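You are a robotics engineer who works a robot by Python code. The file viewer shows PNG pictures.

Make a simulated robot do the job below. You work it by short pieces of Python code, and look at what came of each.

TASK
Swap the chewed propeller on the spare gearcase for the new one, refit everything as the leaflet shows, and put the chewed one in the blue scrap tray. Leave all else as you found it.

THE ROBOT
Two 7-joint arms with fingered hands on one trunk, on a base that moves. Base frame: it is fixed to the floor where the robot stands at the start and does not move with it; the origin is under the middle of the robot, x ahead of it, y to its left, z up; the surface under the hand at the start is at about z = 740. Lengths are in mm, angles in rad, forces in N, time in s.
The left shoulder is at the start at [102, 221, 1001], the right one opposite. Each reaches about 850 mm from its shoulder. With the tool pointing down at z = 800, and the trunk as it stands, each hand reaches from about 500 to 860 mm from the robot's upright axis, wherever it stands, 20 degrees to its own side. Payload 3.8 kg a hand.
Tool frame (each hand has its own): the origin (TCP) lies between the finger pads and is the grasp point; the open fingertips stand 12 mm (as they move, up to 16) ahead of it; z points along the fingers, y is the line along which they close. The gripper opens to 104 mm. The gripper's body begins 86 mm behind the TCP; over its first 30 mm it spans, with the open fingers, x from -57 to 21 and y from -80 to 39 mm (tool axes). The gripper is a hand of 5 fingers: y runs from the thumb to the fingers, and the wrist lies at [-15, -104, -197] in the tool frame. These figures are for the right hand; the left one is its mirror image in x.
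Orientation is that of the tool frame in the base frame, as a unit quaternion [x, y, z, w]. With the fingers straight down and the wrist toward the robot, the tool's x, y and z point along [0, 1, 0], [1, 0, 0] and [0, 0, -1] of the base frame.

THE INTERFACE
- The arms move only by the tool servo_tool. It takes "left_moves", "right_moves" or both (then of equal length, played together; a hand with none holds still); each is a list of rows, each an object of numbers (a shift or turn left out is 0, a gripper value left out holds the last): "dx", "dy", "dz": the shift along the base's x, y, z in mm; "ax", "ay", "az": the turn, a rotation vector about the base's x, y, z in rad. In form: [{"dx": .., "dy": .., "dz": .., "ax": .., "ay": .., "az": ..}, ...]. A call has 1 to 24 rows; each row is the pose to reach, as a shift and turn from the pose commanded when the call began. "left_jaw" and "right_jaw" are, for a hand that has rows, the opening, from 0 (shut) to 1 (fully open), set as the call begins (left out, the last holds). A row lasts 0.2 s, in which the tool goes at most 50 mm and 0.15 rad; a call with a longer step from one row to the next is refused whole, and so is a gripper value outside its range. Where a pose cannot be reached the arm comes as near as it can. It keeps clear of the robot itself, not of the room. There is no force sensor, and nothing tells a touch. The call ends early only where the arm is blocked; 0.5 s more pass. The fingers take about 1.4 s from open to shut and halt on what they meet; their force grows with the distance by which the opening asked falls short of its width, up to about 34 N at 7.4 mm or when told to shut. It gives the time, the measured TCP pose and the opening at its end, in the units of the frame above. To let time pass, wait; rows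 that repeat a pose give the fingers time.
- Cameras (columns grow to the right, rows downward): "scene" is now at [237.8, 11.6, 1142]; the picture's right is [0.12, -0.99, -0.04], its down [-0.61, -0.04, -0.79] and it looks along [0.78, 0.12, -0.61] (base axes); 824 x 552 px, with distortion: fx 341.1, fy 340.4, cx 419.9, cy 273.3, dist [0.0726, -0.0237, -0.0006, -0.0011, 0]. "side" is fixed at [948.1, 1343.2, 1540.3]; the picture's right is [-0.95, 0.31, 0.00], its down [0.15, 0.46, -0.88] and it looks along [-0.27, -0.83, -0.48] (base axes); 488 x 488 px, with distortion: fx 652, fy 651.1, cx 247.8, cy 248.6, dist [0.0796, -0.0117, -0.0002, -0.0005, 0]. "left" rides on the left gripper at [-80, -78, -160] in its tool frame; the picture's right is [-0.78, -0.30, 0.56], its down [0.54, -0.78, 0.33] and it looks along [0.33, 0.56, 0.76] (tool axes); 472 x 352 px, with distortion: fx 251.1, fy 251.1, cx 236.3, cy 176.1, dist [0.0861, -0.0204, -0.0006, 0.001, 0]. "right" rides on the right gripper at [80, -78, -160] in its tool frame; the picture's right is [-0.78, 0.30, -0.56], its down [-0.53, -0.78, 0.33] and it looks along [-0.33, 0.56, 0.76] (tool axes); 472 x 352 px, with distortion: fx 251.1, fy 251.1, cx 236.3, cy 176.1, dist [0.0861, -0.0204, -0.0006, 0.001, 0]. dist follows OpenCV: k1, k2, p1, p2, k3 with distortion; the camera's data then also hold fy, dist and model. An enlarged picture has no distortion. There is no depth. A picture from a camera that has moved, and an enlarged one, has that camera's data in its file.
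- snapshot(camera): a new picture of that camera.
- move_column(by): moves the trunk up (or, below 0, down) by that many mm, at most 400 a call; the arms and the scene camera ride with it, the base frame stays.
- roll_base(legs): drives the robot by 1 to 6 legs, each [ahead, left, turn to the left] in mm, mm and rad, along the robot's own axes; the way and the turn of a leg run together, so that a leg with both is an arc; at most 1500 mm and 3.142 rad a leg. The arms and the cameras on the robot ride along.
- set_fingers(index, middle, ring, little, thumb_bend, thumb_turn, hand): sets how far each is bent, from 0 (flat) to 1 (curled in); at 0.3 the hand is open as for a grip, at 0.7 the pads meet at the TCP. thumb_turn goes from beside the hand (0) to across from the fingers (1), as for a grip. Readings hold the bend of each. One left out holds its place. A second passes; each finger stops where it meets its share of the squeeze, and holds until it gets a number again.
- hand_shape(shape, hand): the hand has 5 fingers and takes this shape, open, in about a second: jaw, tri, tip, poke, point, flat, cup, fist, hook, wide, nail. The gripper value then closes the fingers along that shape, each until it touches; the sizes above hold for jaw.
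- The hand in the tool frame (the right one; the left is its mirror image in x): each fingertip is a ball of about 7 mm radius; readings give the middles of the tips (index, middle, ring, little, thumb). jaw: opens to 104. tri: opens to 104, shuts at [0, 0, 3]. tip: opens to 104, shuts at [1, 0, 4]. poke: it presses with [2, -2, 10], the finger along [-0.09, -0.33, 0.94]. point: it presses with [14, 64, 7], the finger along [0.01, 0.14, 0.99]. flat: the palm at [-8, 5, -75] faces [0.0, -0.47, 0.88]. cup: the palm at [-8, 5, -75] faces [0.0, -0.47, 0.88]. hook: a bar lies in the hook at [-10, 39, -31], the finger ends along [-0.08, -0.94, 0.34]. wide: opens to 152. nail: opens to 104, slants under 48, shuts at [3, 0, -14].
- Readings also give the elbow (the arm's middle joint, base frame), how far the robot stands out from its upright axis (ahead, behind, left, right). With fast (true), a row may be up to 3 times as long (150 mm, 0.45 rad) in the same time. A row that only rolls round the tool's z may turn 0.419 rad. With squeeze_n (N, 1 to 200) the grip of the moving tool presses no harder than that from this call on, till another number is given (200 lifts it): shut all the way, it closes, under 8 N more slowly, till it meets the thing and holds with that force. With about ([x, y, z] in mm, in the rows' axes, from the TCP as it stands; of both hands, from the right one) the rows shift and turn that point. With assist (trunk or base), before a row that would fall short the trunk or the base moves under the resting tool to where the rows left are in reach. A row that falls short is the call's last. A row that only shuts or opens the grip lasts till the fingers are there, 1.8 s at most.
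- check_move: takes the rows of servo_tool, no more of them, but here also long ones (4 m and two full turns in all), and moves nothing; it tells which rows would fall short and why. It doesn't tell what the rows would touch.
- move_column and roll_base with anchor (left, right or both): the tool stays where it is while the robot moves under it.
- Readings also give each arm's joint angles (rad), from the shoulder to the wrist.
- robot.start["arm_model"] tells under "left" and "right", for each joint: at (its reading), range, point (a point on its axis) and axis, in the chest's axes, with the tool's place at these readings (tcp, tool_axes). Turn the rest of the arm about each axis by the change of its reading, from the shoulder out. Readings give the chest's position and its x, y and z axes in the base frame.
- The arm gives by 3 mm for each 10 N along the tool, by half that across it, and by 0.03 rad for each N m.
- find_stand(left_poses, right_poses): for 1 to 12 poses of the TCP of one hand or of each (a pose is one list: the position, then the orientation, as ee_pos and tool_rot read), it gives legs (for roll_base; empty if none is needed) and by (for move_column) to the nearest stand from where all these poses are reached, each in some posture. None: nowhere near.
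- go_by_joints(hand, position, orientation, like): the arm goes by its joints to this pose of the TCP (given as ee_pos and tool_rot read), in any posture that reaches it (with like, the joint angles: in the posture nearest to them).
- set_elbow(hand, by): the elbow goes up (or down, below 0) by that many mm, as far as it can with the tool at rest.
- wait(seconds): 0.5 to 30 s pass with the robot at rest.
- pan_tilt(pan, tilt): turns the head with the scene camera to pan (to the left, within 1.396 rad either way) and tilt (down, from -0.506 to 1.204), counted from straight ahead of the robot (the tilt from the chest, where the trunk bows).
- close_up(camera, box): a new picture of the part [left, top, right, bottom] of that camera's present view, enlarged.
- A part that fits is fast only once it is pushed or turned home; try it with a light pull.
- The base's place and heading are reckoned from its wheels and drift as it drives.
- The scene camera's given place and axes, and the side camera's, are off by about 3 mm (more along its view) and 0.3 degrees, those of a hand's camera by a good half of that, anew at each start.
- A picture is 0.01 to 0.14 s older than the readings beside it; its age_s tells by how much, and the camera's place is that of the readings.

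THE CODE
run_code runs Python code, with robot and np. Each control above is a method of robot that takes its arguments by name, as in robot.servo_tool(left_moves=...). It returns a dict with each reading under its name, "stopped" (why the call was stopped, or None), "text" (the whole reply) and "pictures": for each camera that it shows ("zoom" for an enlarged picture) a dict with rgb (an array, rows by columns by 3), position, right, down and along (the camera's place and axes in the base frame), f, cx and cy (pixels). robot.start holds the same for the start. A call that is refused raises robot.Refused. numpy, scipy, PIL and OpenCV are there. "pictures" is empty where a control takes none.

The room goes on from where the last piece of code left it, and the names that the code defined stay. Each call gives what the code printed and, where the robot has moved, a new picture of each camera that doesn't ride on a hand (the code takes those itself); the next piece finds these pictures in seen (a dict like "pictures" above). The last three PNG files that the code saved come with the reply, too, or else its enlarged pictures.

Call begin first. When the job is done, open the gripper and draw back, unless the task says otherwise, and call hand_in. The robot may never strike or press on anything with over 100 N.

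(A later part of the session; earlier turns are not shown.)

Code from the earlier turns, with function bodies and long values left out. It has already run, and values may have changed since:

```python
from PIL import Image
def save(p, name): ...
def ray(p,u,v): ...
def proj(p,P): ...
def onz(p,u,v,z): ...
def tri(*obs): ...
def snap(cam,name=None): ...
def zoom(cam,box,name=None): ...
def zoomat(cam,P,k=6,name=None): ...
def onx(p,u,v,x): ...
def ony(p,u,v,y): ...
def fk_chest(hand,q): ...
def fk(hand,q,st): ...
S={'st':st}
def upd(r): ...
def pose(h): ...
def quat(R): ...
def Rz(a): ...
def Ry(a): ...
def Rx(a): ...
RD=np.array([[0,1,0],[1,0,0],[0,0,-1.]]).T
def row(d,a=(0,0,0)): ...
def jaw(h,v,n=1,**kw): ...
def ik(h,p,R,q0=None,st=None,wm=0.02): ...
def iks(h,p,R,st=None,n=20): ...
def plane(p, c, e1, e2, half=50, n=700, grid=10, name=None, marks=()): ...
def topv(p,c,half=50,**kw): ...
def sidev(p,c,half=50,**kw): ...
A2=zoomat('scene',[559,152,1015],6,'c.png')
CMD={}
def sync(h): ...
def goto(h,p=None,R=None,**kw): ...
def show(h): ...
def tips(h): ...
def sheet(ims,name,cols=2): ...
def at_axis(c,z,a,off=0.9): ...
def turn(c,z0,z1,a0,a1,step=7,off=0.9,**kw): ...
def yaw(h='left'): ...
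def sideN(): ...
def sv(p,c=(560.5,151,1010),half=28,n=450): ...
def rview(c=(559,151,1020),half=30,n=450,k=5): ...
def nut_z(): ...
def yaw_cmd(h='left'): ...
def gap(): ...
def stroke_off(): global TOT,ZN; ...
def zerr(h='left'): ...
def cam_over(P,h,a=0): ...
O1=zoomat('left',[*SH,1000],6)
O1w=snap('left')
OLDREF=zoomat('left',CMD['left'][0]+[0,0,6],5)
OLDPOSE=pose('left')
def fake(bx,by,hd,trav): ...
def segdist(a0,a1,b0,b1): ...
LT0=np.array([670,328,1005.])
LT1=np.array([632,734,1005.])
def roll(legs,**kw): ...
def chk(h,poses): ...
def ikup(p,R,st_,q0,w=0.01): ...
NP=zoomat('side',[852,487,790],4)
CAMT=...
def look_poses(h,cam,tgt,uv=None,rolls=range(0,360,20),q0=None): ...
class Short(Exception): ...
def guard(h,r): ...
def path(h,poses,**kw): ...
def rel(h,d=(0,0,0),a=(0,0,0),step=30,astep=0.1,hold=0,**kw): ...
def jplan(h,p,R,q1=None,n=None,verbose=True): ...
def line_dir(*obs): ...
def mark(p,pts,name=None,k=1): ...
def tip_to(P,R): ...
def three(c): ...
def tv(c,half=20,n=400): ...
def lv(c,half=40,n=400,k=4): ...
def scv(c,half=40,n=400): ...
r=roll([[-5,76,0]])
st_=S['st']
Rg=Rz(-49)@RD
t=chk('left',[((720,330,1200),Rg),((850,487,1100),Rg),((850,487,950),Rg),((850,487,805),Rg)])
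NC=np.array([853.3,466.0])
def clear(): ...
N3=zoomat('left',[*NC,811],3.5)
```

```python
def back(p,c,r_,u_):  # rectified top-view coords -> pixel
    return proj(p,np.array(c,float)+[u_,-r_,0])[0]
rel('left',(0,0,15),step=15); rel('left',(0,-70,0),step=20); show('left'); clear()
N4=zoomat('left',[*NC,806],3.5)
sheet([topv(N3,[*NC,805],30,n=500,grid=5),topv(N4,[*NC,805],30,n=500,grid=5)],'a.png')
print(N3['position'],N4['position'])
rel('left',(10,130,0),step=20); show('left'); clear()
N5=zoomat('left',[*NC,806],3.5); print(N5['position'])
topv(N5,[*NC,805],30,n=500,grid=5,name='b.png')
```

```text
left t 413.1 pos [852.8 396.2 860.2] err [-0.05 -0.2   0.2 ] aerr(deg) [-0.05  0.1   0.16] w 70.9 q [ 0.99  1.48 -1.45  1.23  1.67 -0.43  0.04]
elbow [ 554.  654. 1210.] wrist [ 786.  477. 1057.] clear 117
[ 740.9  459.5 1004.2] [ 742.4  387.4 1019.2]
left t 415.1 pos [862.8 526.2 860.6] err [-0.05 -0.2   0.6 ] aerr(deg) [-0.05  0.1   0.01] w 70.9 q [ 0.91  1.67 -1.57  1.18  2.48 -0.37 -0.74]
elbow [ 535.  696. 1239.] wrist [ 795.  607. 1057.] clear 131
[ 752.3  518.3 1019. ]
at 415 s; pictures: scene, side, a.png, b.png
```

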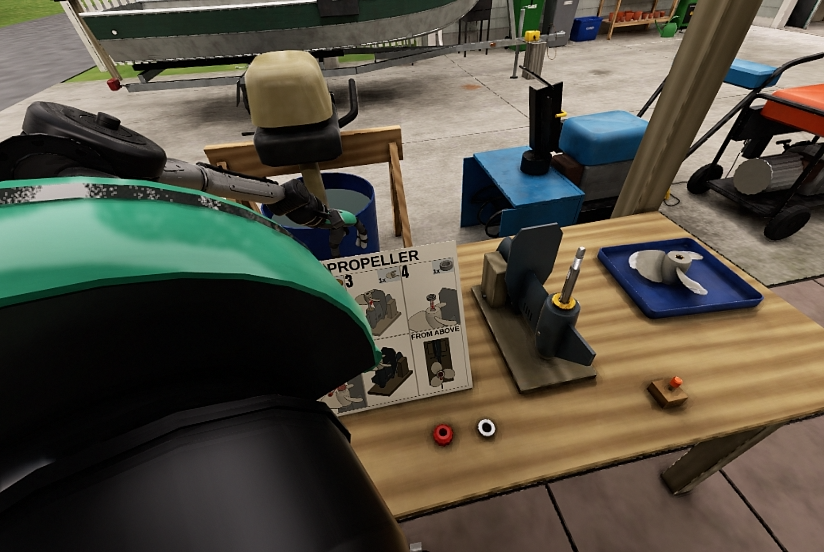

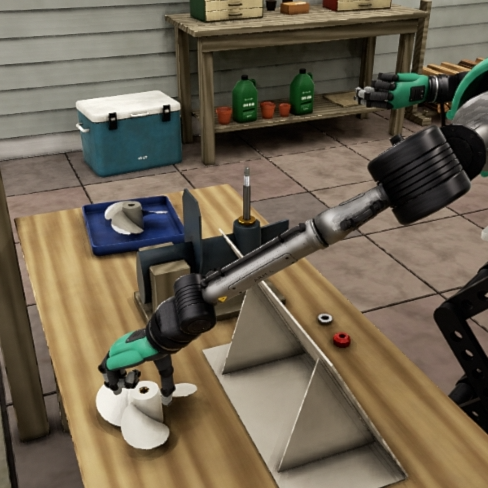

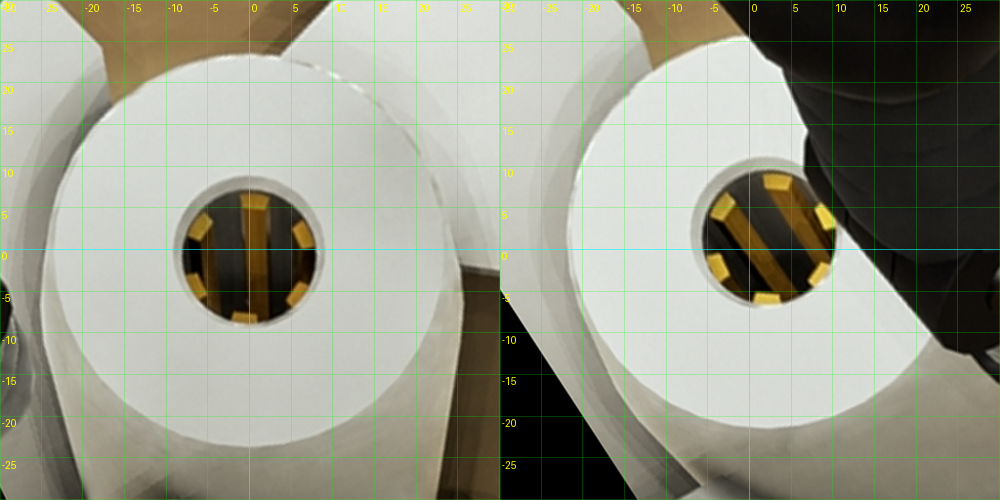

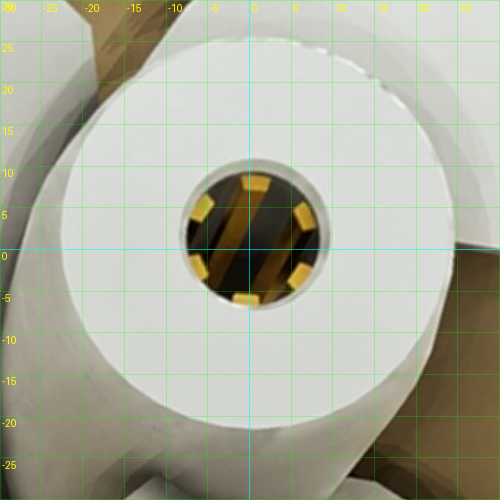

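```python
NC=np.array([853.2,465.3])
goto('left',*at_axis(NC,850,-42,off=0.6),step=20)
goto('left',*at_axis(NC,814,-42,off=0.6),step=6); show('left'); clear(); print(tips('left'))
N6=zoomat('left',[*NC,808],2.2,'a.png')
topv(N6,[*NC,809],55,grid=5,name='b.png')
zoom('side',[105,345,195,435],'c.png')
```

```text
left t 417.9 pos [853.2 466.1 814.2] err [0.45 0.4  0.2 ] aerr(deg) [ 0.1   0.05 -0.1 ] w 70.9 q [ 0.81  1.51 -1.48  1.14  2.24 -0.28 -0.48]
elbow [ 549.  665. 1207.] wrist [ 786.  547. 1011.] clear 94
[[877.74 431.67 810.32]
 [888.63 445.81 809.83]
 [864.68 488.95 870.23]
 [871.82 499.07 876.35]
 [822.55 493.79 810.68]]
at 418 s; pictures: scene, side, a.png, b.png, c.png
```

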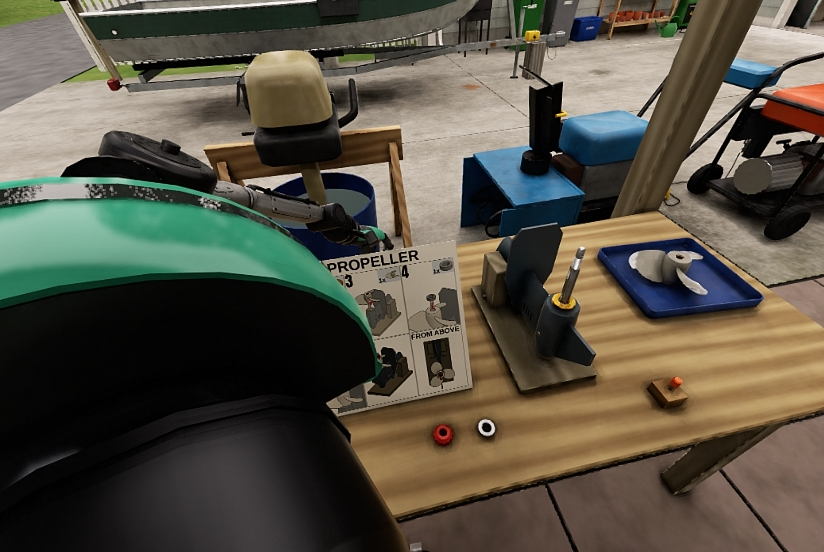

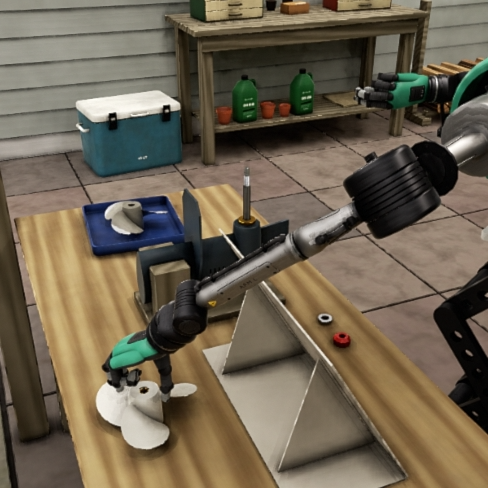

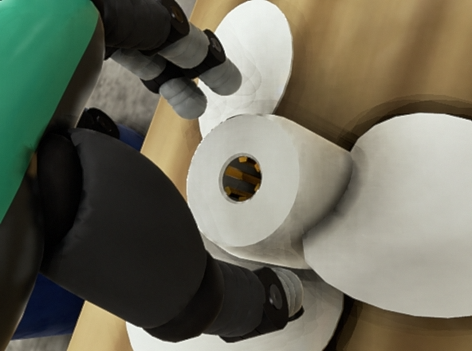

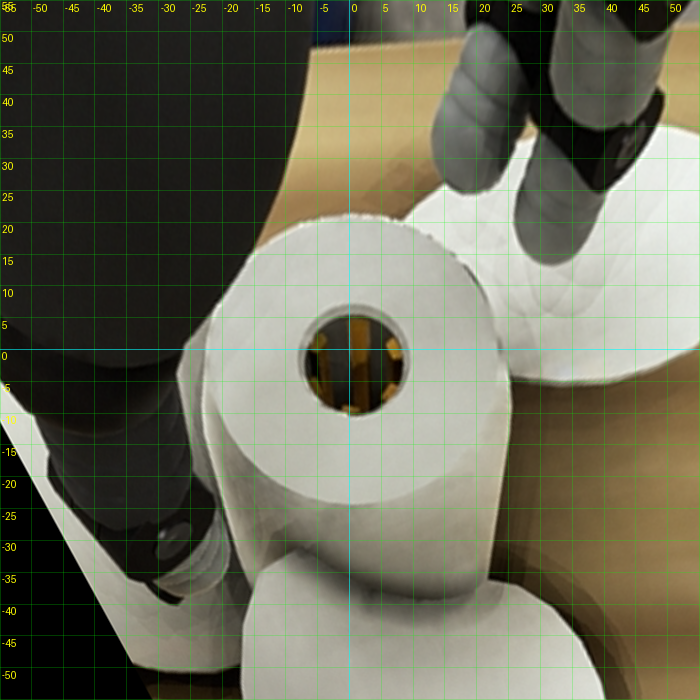

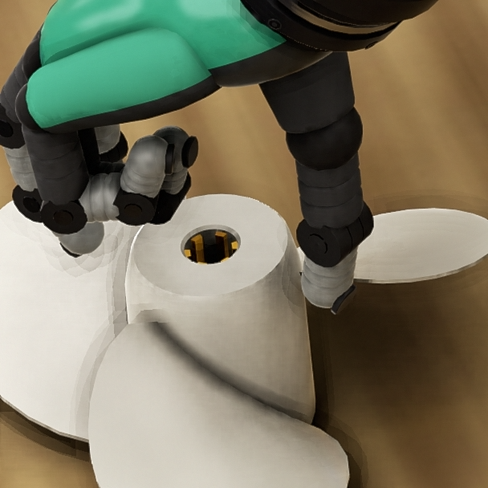

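```python
OW=topv(O1w,[560.5,153.2,997.7],30,n=450,grid=5)
Oz=topv(OLDREF,OLDPOSE[0]*[1,1,0]+[0,0,1147+6],30,n=450,grid=5)
Nn=topv(N6,[855,464.7,804],30,n=450,grid=5)
sheet([OW,Oz,Nn],'a.png',3); print(OLDREF['position'],OLDPOSE[0],N6['position'])
sd=snap('side')
a=zoom('side',[100,185,160,245]); b=zoom('side',[110,365,190,445])
def svs(p,c,half=60,n=600):
    d_=np.array(c,float)-p['position']; d_[2]=0; d_/=np.linalg.norm(d_)
    return plane(p,c,[d_[1],-d_[0],0],(0,0,1),half,n=n,grid=10)
sheet([svs(a,[752,-248,780]),svs(NP,[852,487,780])],'b.png')
```

```text
[ 449.6  165.9 1305.6] [ 560.3  152.8 1149.4] [742.2 458.1 971.6]
at 418 s; pictures: a.png, b.png
```

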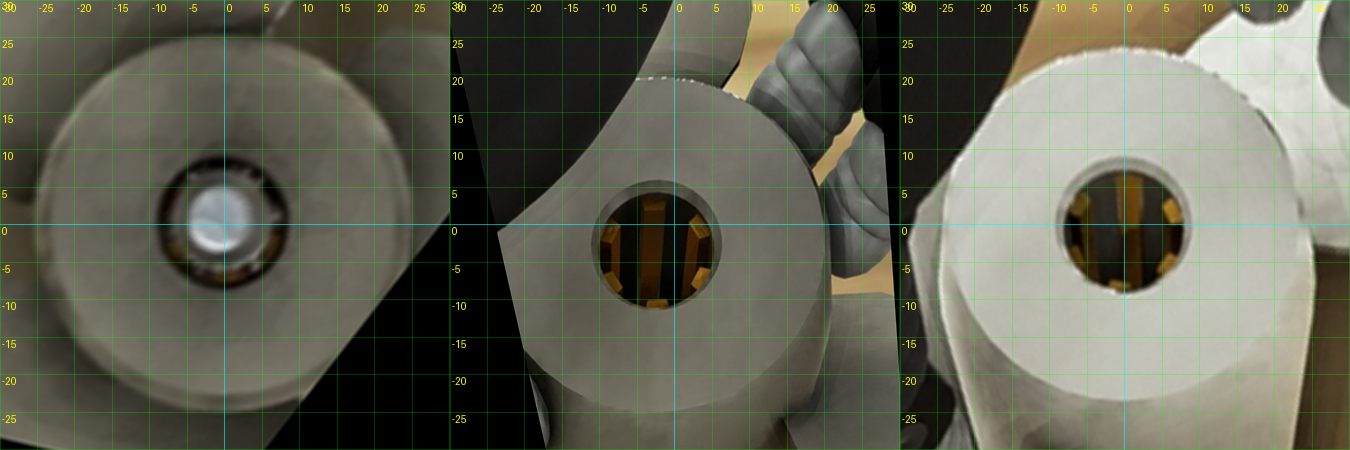

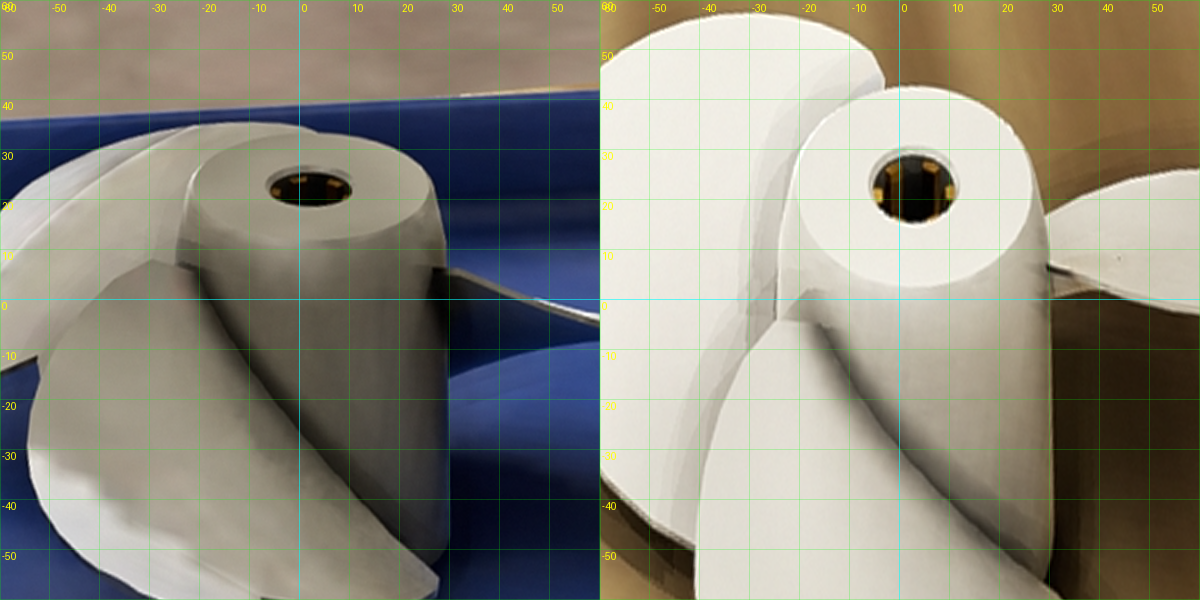

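```python
NC=np.array([852.6,464.9])
jaw('left',0.595)
for z in (808,805,803,801):
    goto('left',*at_axis(NC,z,-42,off=0.6),step=3,hold=1); e=zerr(); print(z,np.round(e,1),S['st']['left_fingertips'][:2],S['st']['left_fingertips'][4])
    if min(e)>1.6: break
clear()
N7=zoomat('left',[*NC,806],2.2,'a.png')
zoom('side',[105,345,195,435],'c.png')
```

```text
808 [-0.7 -1. ] [[-8.4, 38.9, 5.0], [9.2, 37.6, 3.4]] [0.0, -39.4, 3.5]
805 [ 0.  -0.4] [[-8.4, 38.9, 5.0], [9.2, 37.6, 3.4]] [0.0, -39.4, 3.5]
803 [-0.5 -1.3] [[-8.4, 38.9, 5.0], [9.2, 37.6, 3.4]] [0.0, -39.4, 3.5]
801 [ 0.3 -1. ] [[-8.4, 38.9, 5.0], [9.2, 37.6, 3.4]] [0.0, -39.4, 3.5]
elbow [ 550.  660. 1199.] wrist [784. 547. 997.] clear 84
at 423 s; pictures: scene, side, a.png, c.png
```

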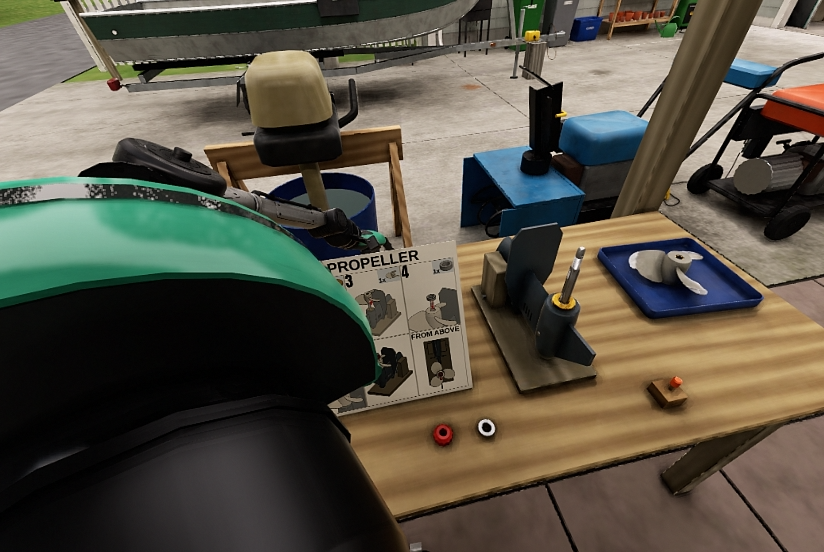

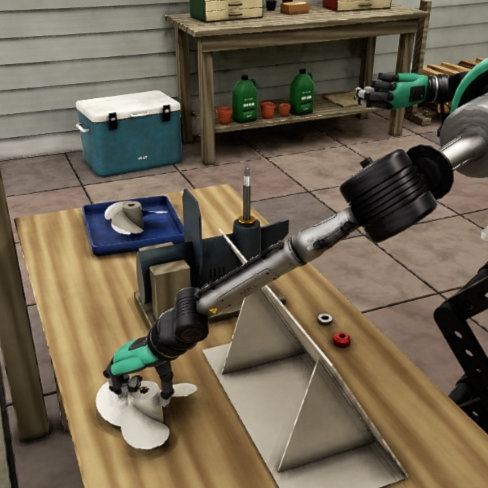

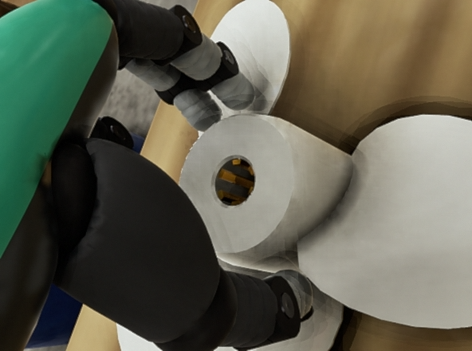

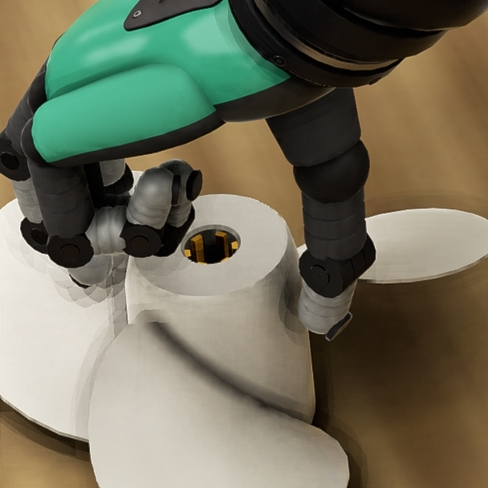

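```python
goto('left',*at_axis(NC,799,-42,off=0.6),step=3,hold=1); print(np.round(zerr(),1))
r=jaw('left',0.0,n=6,squeeze_n=20); show('left'); print(r['left_fingertips'])
G0=zoomat('left',[*NC,806],2.2)
rel('left',(0,0,15),step=2.5,hold=2); show('left'); print(S['st']['left_fingertips'])
G1=zoomat('left',CMD['left'][0]+[0,0,7],2.2)
sheet([Image.fromarray(G0['rgb']),Image.fromarray(G1['rgb'])],'a.png')
zoom('side',[95,335,205,455],'c.png')
```

```text
[1.8 1.5]
left t 424.6 pos [854.6 464.6 800.4] err [ 2.45 -0.7   1.4 ] aerr(deg) [-0.31 -0.14  0.26] w 53.0 q [ 0.77  1.47 -1.46  1.1   2.33 -0.26 -0.56]
[[-9.2, 35.6, 3.7], [8.8, 30.3, 4.4], [24.7, -6.9, -56.0], [35.6, -7.7, -61.8], [0.2, -37.9, 3.3]]
left t 426.5 pos [853.1 464.  814.8] err [ 0.95 -1.3   0.8 ] aerr(deg) [-0.1  -0.05  0.05] w 42.6 q [ 0.8   1.51 -1.47  1.14  2.22 -0.28 -0.47]
[[-8.2, 29.6, 4.3], [9.8, 27.6, 3.3], [24.4, -5.2, -64.7], [37.3, -6.4, -71.0], [0.3, -31.9, 3.2]]
at 427 s; pictures: scene, side, a.png, c.png
```

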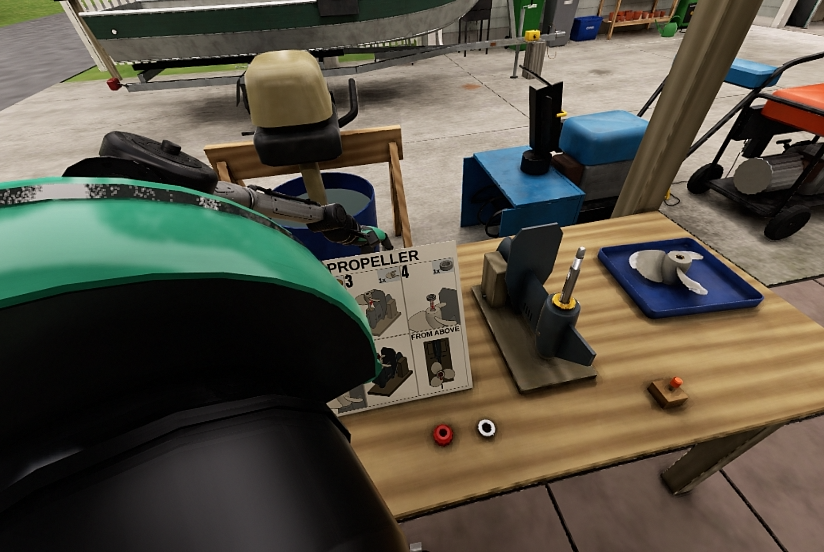

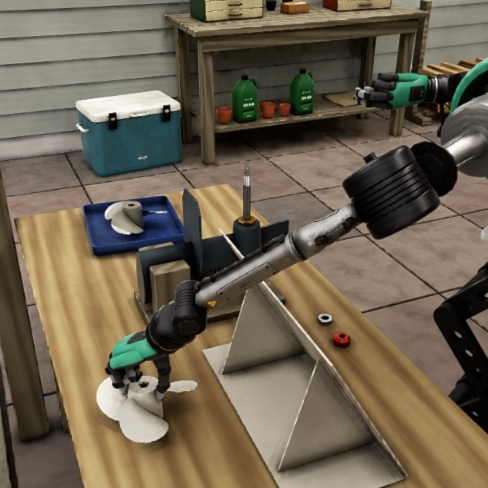

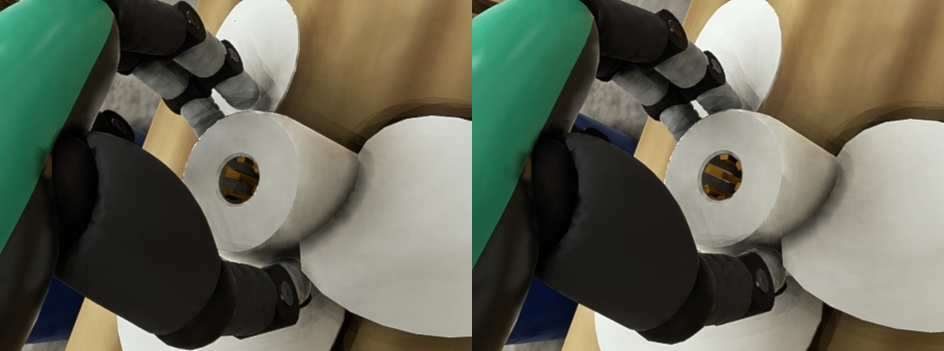

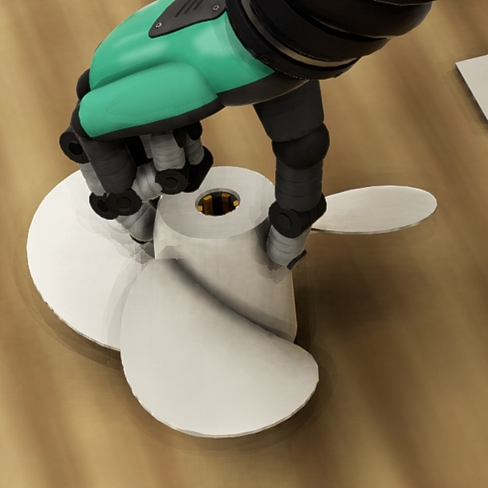

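```python
for z in (809,806,804,802.5,801):
    goto('left',*at_axis(NC,z,-42,off=0.6),step=3,hold=1); e=zerr(); print(z,np.round(e,1))
    if min(e)>1.8: break
zoom('side',[95,335,205,455],'c.png')
G2=zoomat('left',[*NC,806],2.2,'a.png')
```

```text
809 [-0.7  0.8]
806 [-0.5 -0.3]
804 [-0.1  0.3]
802.5 [1.2 1.2]
801 [2.4 2.9]
at 429 s; pictures: scene, side, c.png, a.png
```

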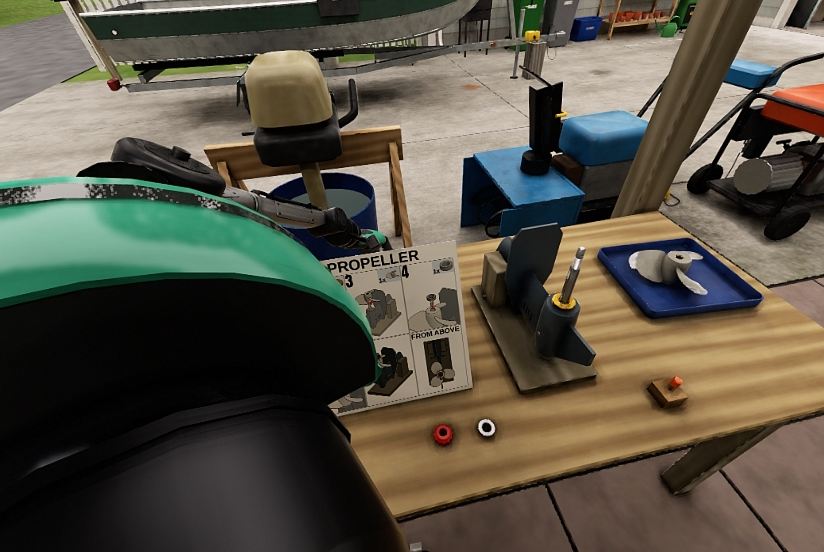

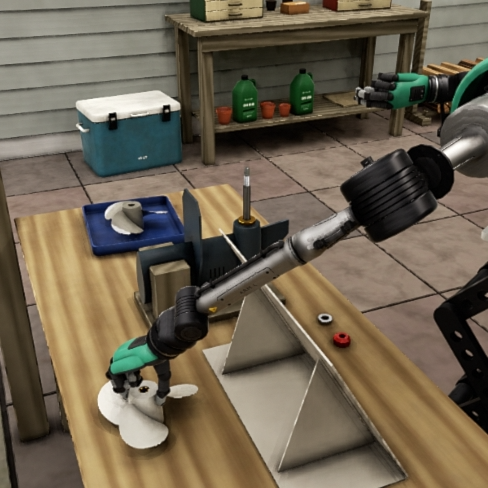

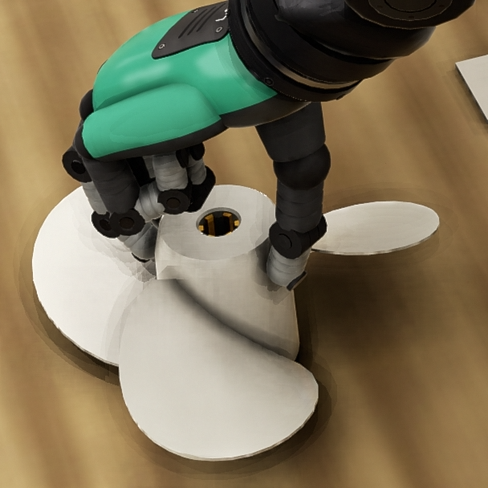

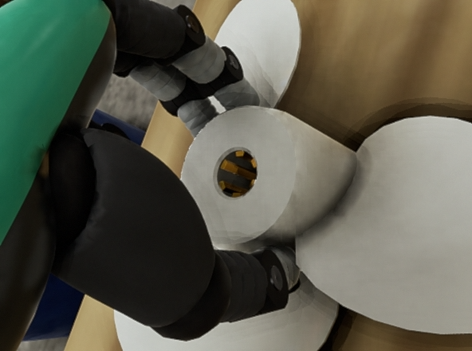

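```python
goto('left',*at_axis(NC,802.5,-42,off=0.6))
r=jaw('left',0.53,n=3); print(r['left_grip_width'],r['left_fingertips'])
G3=zoomat('left',[*NC,806],2.2)
# hub top in the tool frame
def toolv(p,zt,half=50,n=500,h='left'):
    P,R=pose(h); c=np.array(p['position'])-R@CAMT[h][0]
    return plane(p,c+R@[0,0,zt],R[:,0]*-1,R[:,1],half,n=n,grid=5)
sheet([toolv(G3,-6.5)],'a.png',1)
zoom('side',[95,335,205,455],'c.png')
```

```text
55.8 [[-7.8, 35.2, 4.1], [7.8, 34.8, 4.3], [25.2, -6.4, -56.1], [36.1, -7.7, -62.0], [-0.1, -36.2, 2.8]]
at 432 s; pictures: scene, side, a.png, c.png
```

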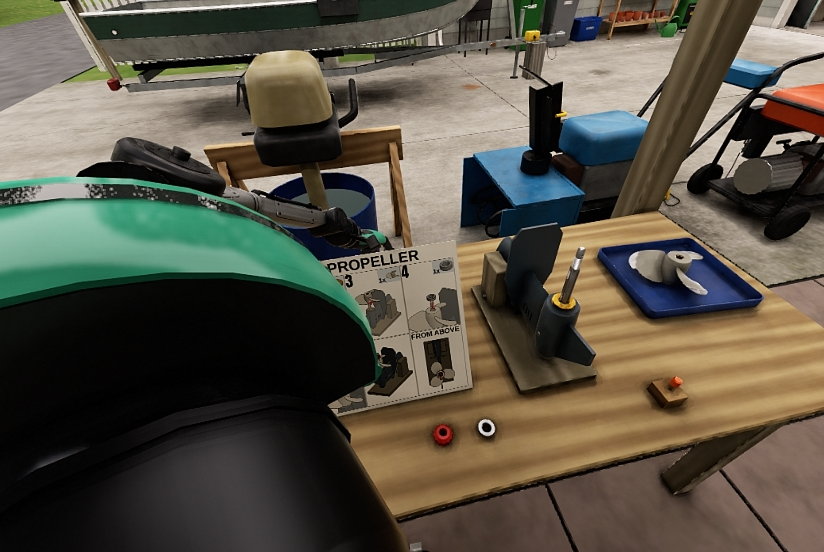

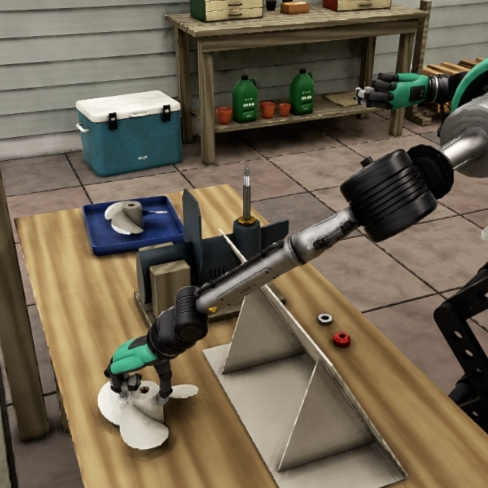

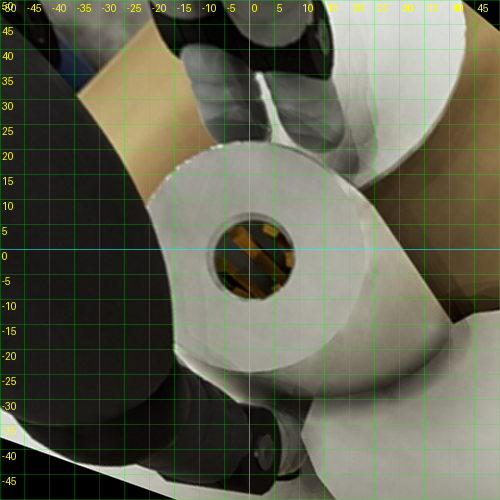

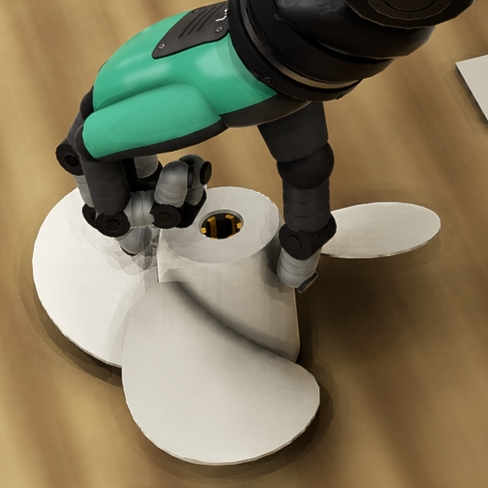

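```python
rel('left',-0.8*CMD['left'][1][:,1]+[0,0,-0.5])
r=jaw('left',0.0,n=10,squeeze_n=20); show('left'); print(r['left_fingertips'])
G4=zoomat('left',CMD['left'][0]+[0,0,7],2.2); i0=toolv(G4,-6.5)
ft=np.array(r['left_fingertips'])
if max(ft[0,1],ft[1,1])-ft[4,1]<63:
    rel('left',(0,0,20),step=2.5,hold=2); show('left'); print(S['st']['left_fingertips'])
G5=zoomat('left',CMD['left'][0]+[0,0,7],2.2); i1=toolv(G5,-6.5)
sheet([i0,i1],'a.png')
zoom('side',[95,335,205,455],'c.png')
```

```text
left t 435.0 pos [852.1 465.8 802. ] err [ 0.54 -0.04  0.  ] aerr(deg) [-0.1  -0.05  0.05] w 43.9 q [ 0.77  1.48 -1.46  1.11  2.29 -0.26 -0.53]
[[-8.6, 29.2, 4.5], [8.3, 28.0, 3.3], [25.9, -5.3, -64.8], [36.5, -5.9, -70.1], [0.9, -33.3, 2.6]]
left t 437.1 pos [851.7 465.8 821.4] err [ 0.14 -0.04 -0.6 ] aerr(deg) [-0.05  0.1  -0.1 ] w 42.9 q [ 0.8   1.53 -1.46  1.17  2.18 -0.29 -0.42]
[[-8.6, 29.2, 4.5], [8.5, 27.8, 4.2], [25.3, -4.7, -65.7], [37.3, -5.7, -70.8], [0.8, -32.9, 3.1]]
at 437 s; pictures: scene, side, a.png, c.png
```

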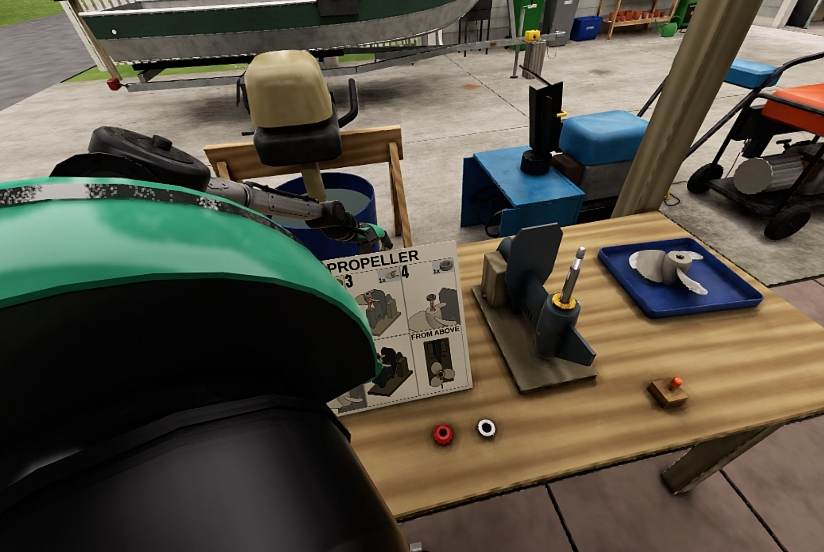

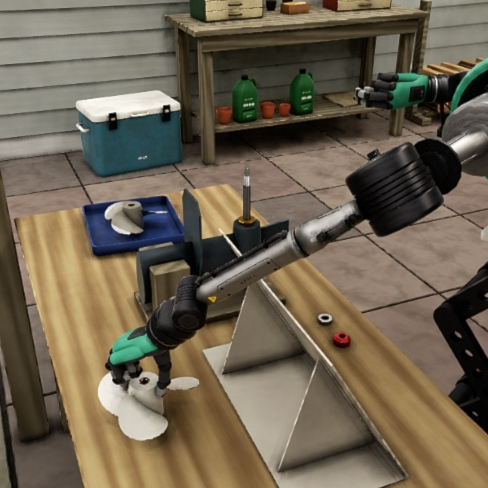

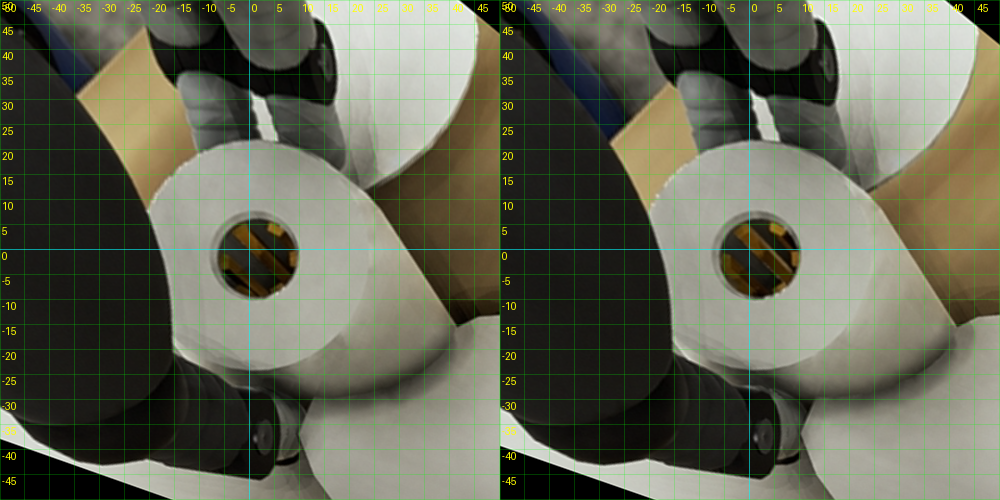

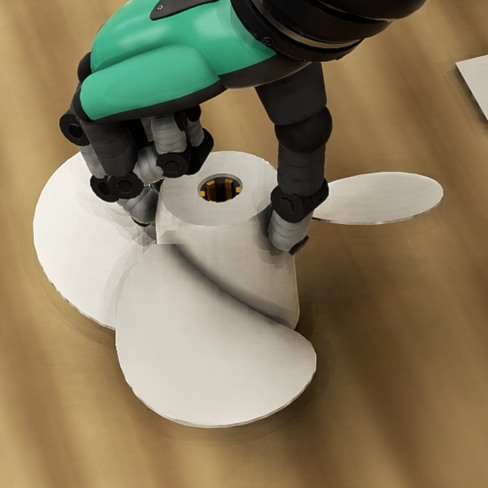

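```python
goto('left',(850,466,1000),step=15); clear()
goto('left',(835,460,1170),step=20); show('left')
t=chk('left',[((640,230,1185),Rz(-100)@RD)])
if 'every row' in t:
    goto('left',(640,230,1185),Rz(-100)@RD,step=15,astep=0.06); show('left')
G6=zoomat('left',CMD['left'][0]+[0,0,7],2.2); sheet([i1,toolv(G6,-6.5)],'a.png')
```

```text
elbow [ 516.  721. 1277.] wrist [ 783.  547. 1196.] clear 223
left t 442.1 pos [ 834.1  459.5 1170.2] err [-0.9 -0.5  0.2] aerr(deg) [ 0.05 -0.1   0.16] w 42.7 q [ 1.    1.87 -0.78  1.46  1.74 -1.13 -0.01]
every row is in reach
left fingertips at the last pose, as now bent (base frame): [[627.0, 203.0, 1180.0], [644.0, 201.0, 1181.0], [666.0, 230.0, 1250.0], [678.0, 230.0, 1255.0], [646.0, 261.0, 1181.0]]
left t 446.8 pos [ 641.6  228.8 1184.6] err [ 1.6 -1.2 -0.4] aerr(deg) [ 0.1  -0.12  0.36] w 43.0 q [ 1.21  1.27 -0.64  1.62  1.71 -1.5  -0.37]
at 447 s; pictures: scene, side, a.png
```

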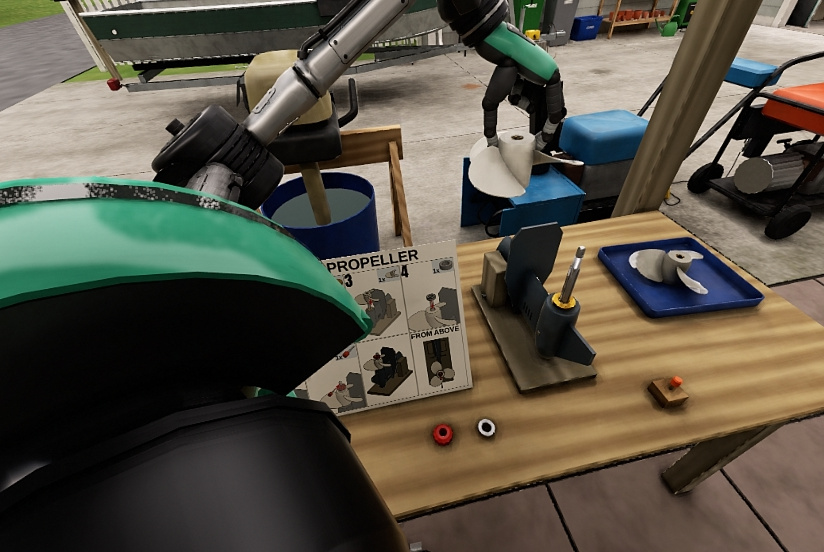

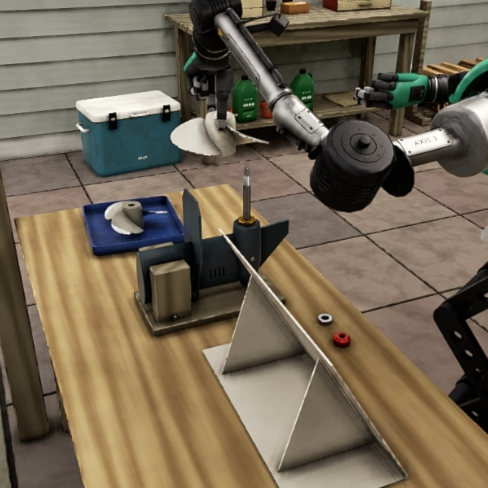

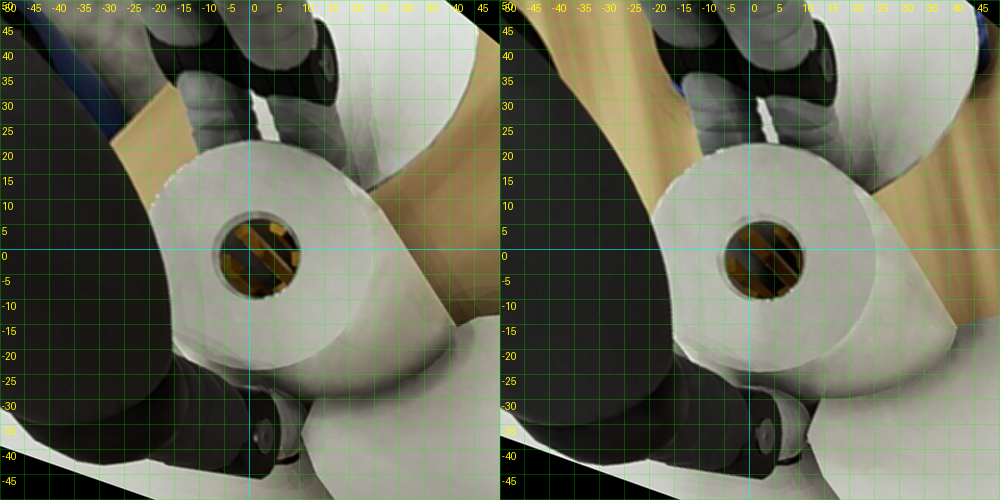

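```python
r=roll([[5,-76,0],[0,0,1.045]])
b=r['robot x, y, heading']
r=roll([[-b[0],-b[1]-10,-b[2]]])
upd(robot.pan_tilt(pan=0.3,tilt=0.7))
show('left'); show('right')
G7=zoomat('left',CMD['left'][0]+[0,0,7],2.2); sheet([i1,toolv(G7,-6.5)],'a.png')
S1=zoomat('scene',[559,140,990],4,'b.png')
R1=zoomat('right',[559,140,990],2.5,'c.png')
```

```text
[14.9, 415.4, 0.043] None
[8.0, -7.6, 0.011] None
left t 455.4 pos [ 490.5  369.7 1184.1] err [-2.1  2.2 -0.8] aerr(deg) [-0.15  0.06  0.  ] w 41.5 q [ 1.21  1.27 -0.64  1.61  1.72 -1.51 -0.38]
right t 455.4 pos [ 491.3 -119.3 1131.2] err [0.2 1.2 0.4] aerr(deg) [0. 0. 0.] w 29.0 q [ 0.28  1.2  -0.51  2.4  -0.05 -0.23 -0.41]
at 455 s; pictures: scene, side, a.png, b.png, c.png
```

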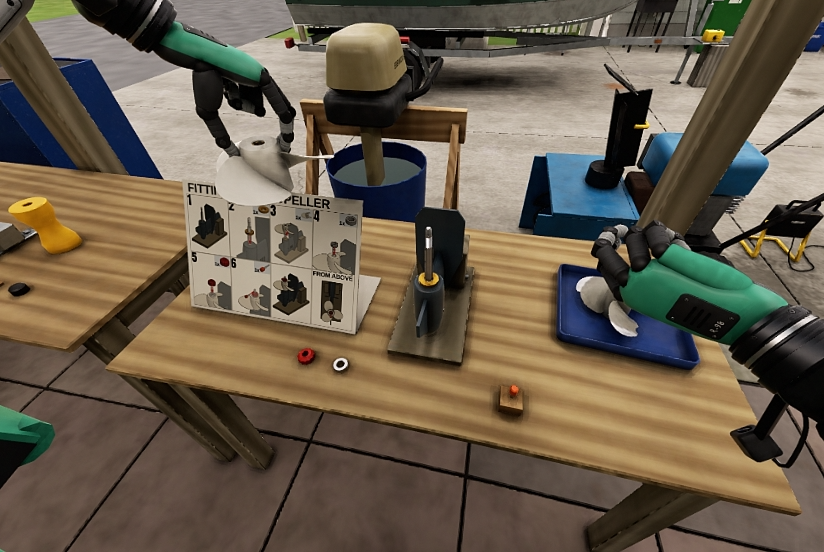

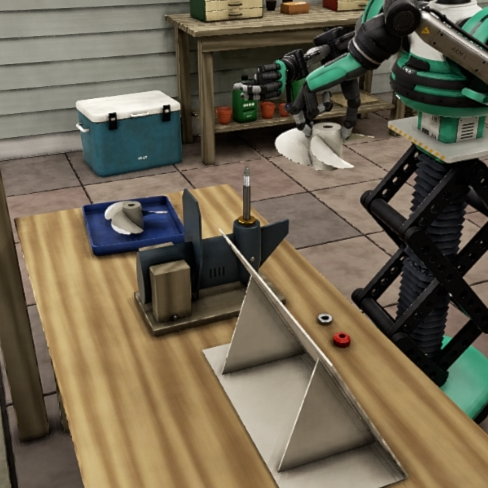

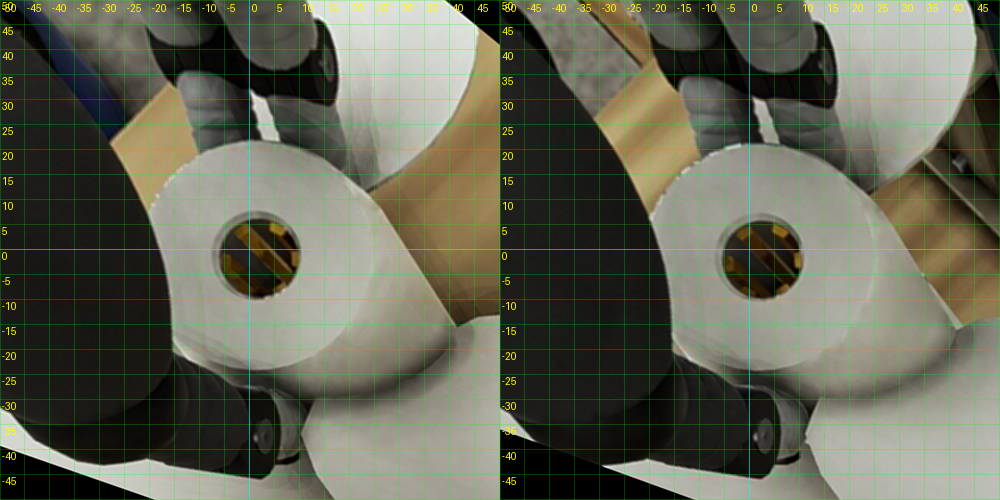

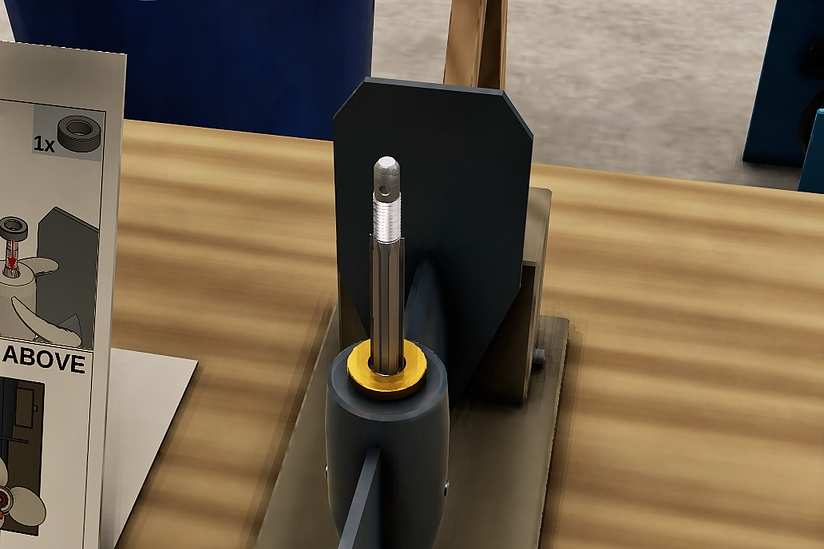

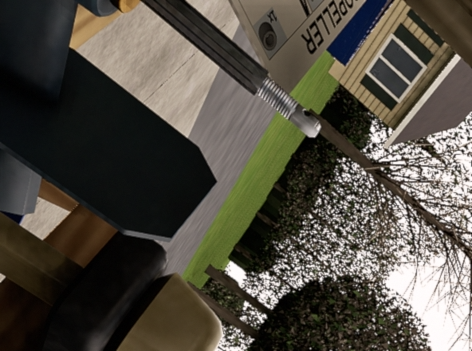

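```python
top2,e=tri((S1,386,161),(R1,317,130)); print(top2,e,onz(S1,386,161,1044.8))
for p,a,b in ((A2,(377,64),(602,82)),(S1,(366,78),(503,91))):
    d_=onz(p,*a,1005)-onz(p,*b,1005); print(d_,np.degrees(np.arctan2(d_[1],d_[0]))-90)
G8=zoomat('left',CMD['left'][0]+[0,0,5],6)
I=toolv(G8,-4,half=14,n=700); 
from PIL import ImageEnhance
I.save('a.png')
Oz=topv(O1,[560.5,153.3,1003],14,n=700,grid=5); Oz.point(lambda v:min(255,int(255*(v/255)**0.6))).save('b.png')
```

```text
[ 565.34  153.53 1044.73] [0.31 0.31] [ 564.76  153.53 1044.8 ]
[-5.56 69.34  0.  ] 4.587067931158629
[-7.67 69.27  0.  ] 6.3164186931972495
at 455 s; pictures: a.png, b.png
```

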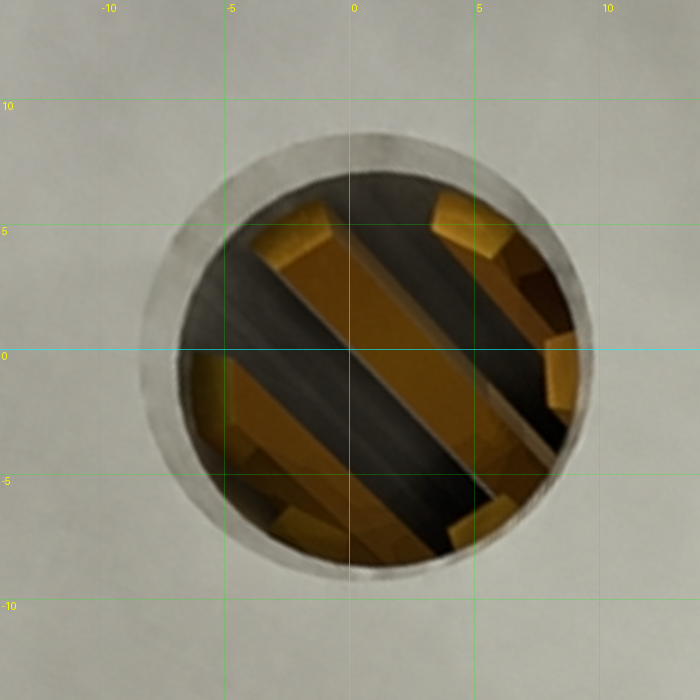

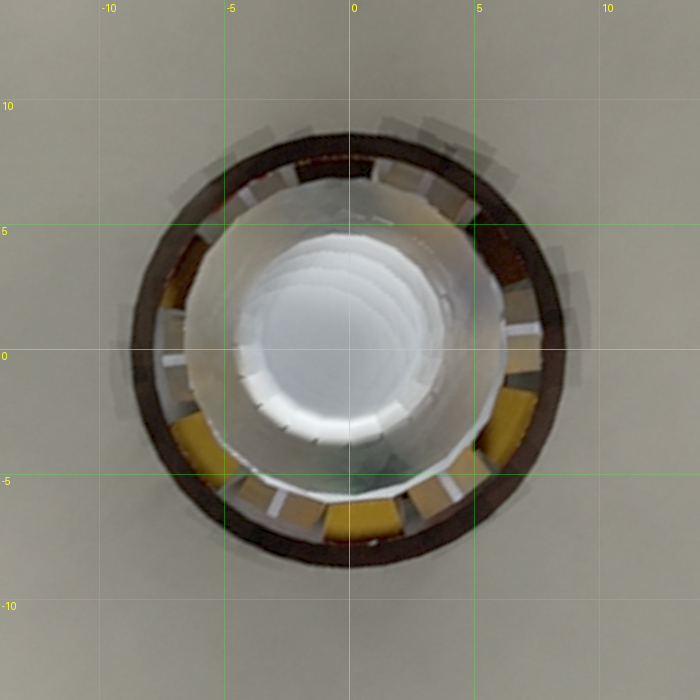

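```python
sync('left'); sync('right')
SH=np.array([565.2,153.0]); YA=-86.5
HUB=np.array([-1.0,-0.7])
def prop_at(z,dxy=(0,0),R=None):
    R=Rz(YA)@RD if R is None else R
    return np.array([SH[0]+dxy[0],SH[1]+dxy[1],z])-R@[HUB[0],HUB[1],0],R
t=chk('left',[prop_at(1160),prop_at(990)])
goto('left',*prop_at(1165),step=15,astep=0.06)
goto('right',(480,-60,1085),step=25)
goto('left',*prop_at(1130),step=8); show('left'); show('right')
R2=zoomat('right',[*SH,1060],3)
sidev(R2,[*SH,1070],70,grid=10,name='a.png')
S2=zoomat('scene',[*SH,1060],3.5); sidev(S2,[*SH,1060],130,grid=10,name='b.png')
B2=zoomat('side',[559,151,1070],6); sidev(B2,[560.5,151,1070],70,grid=10,name='c.png')
```

```text
every row is in reach
left fingertips at the last pose, as now bent (base frame): [[560.0, 121.0, 986.0], [578.0, 124.0, 986.0], [592.0, 156.0, 1056.0], [604.0, 159.0, 1061.0], [565.0, 183.0, 987.0]]
left t 461.8 pos [ 567.   151.3 1130.1] err [ 0.76 -1.06  0.1 ] aerr(deg) [ 0.23 -0.11  0.17] w 41.8 q [ 1.37  0.56 -0.82  1.18  1.66 -1.67 -0.93]
right t 461.8 pos [ 480.6  -61.7 1081.9] err [ 0.6 -1.7 -3.1] aerr(deg) [-0.    0.08  0.  ] w 29.0 q [ 0.27  0.94 -0.7   2.35 -0.2  -0.33 -0.54]
sidev right = [0.79, -0.613, 0.0]
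sidev right = [0.286, -0.958, 0.0]
sidev right = [-0.951, 0.309, 0.0]
at 462 s; pictures: scene, side, a.png, b.png, c.png
```

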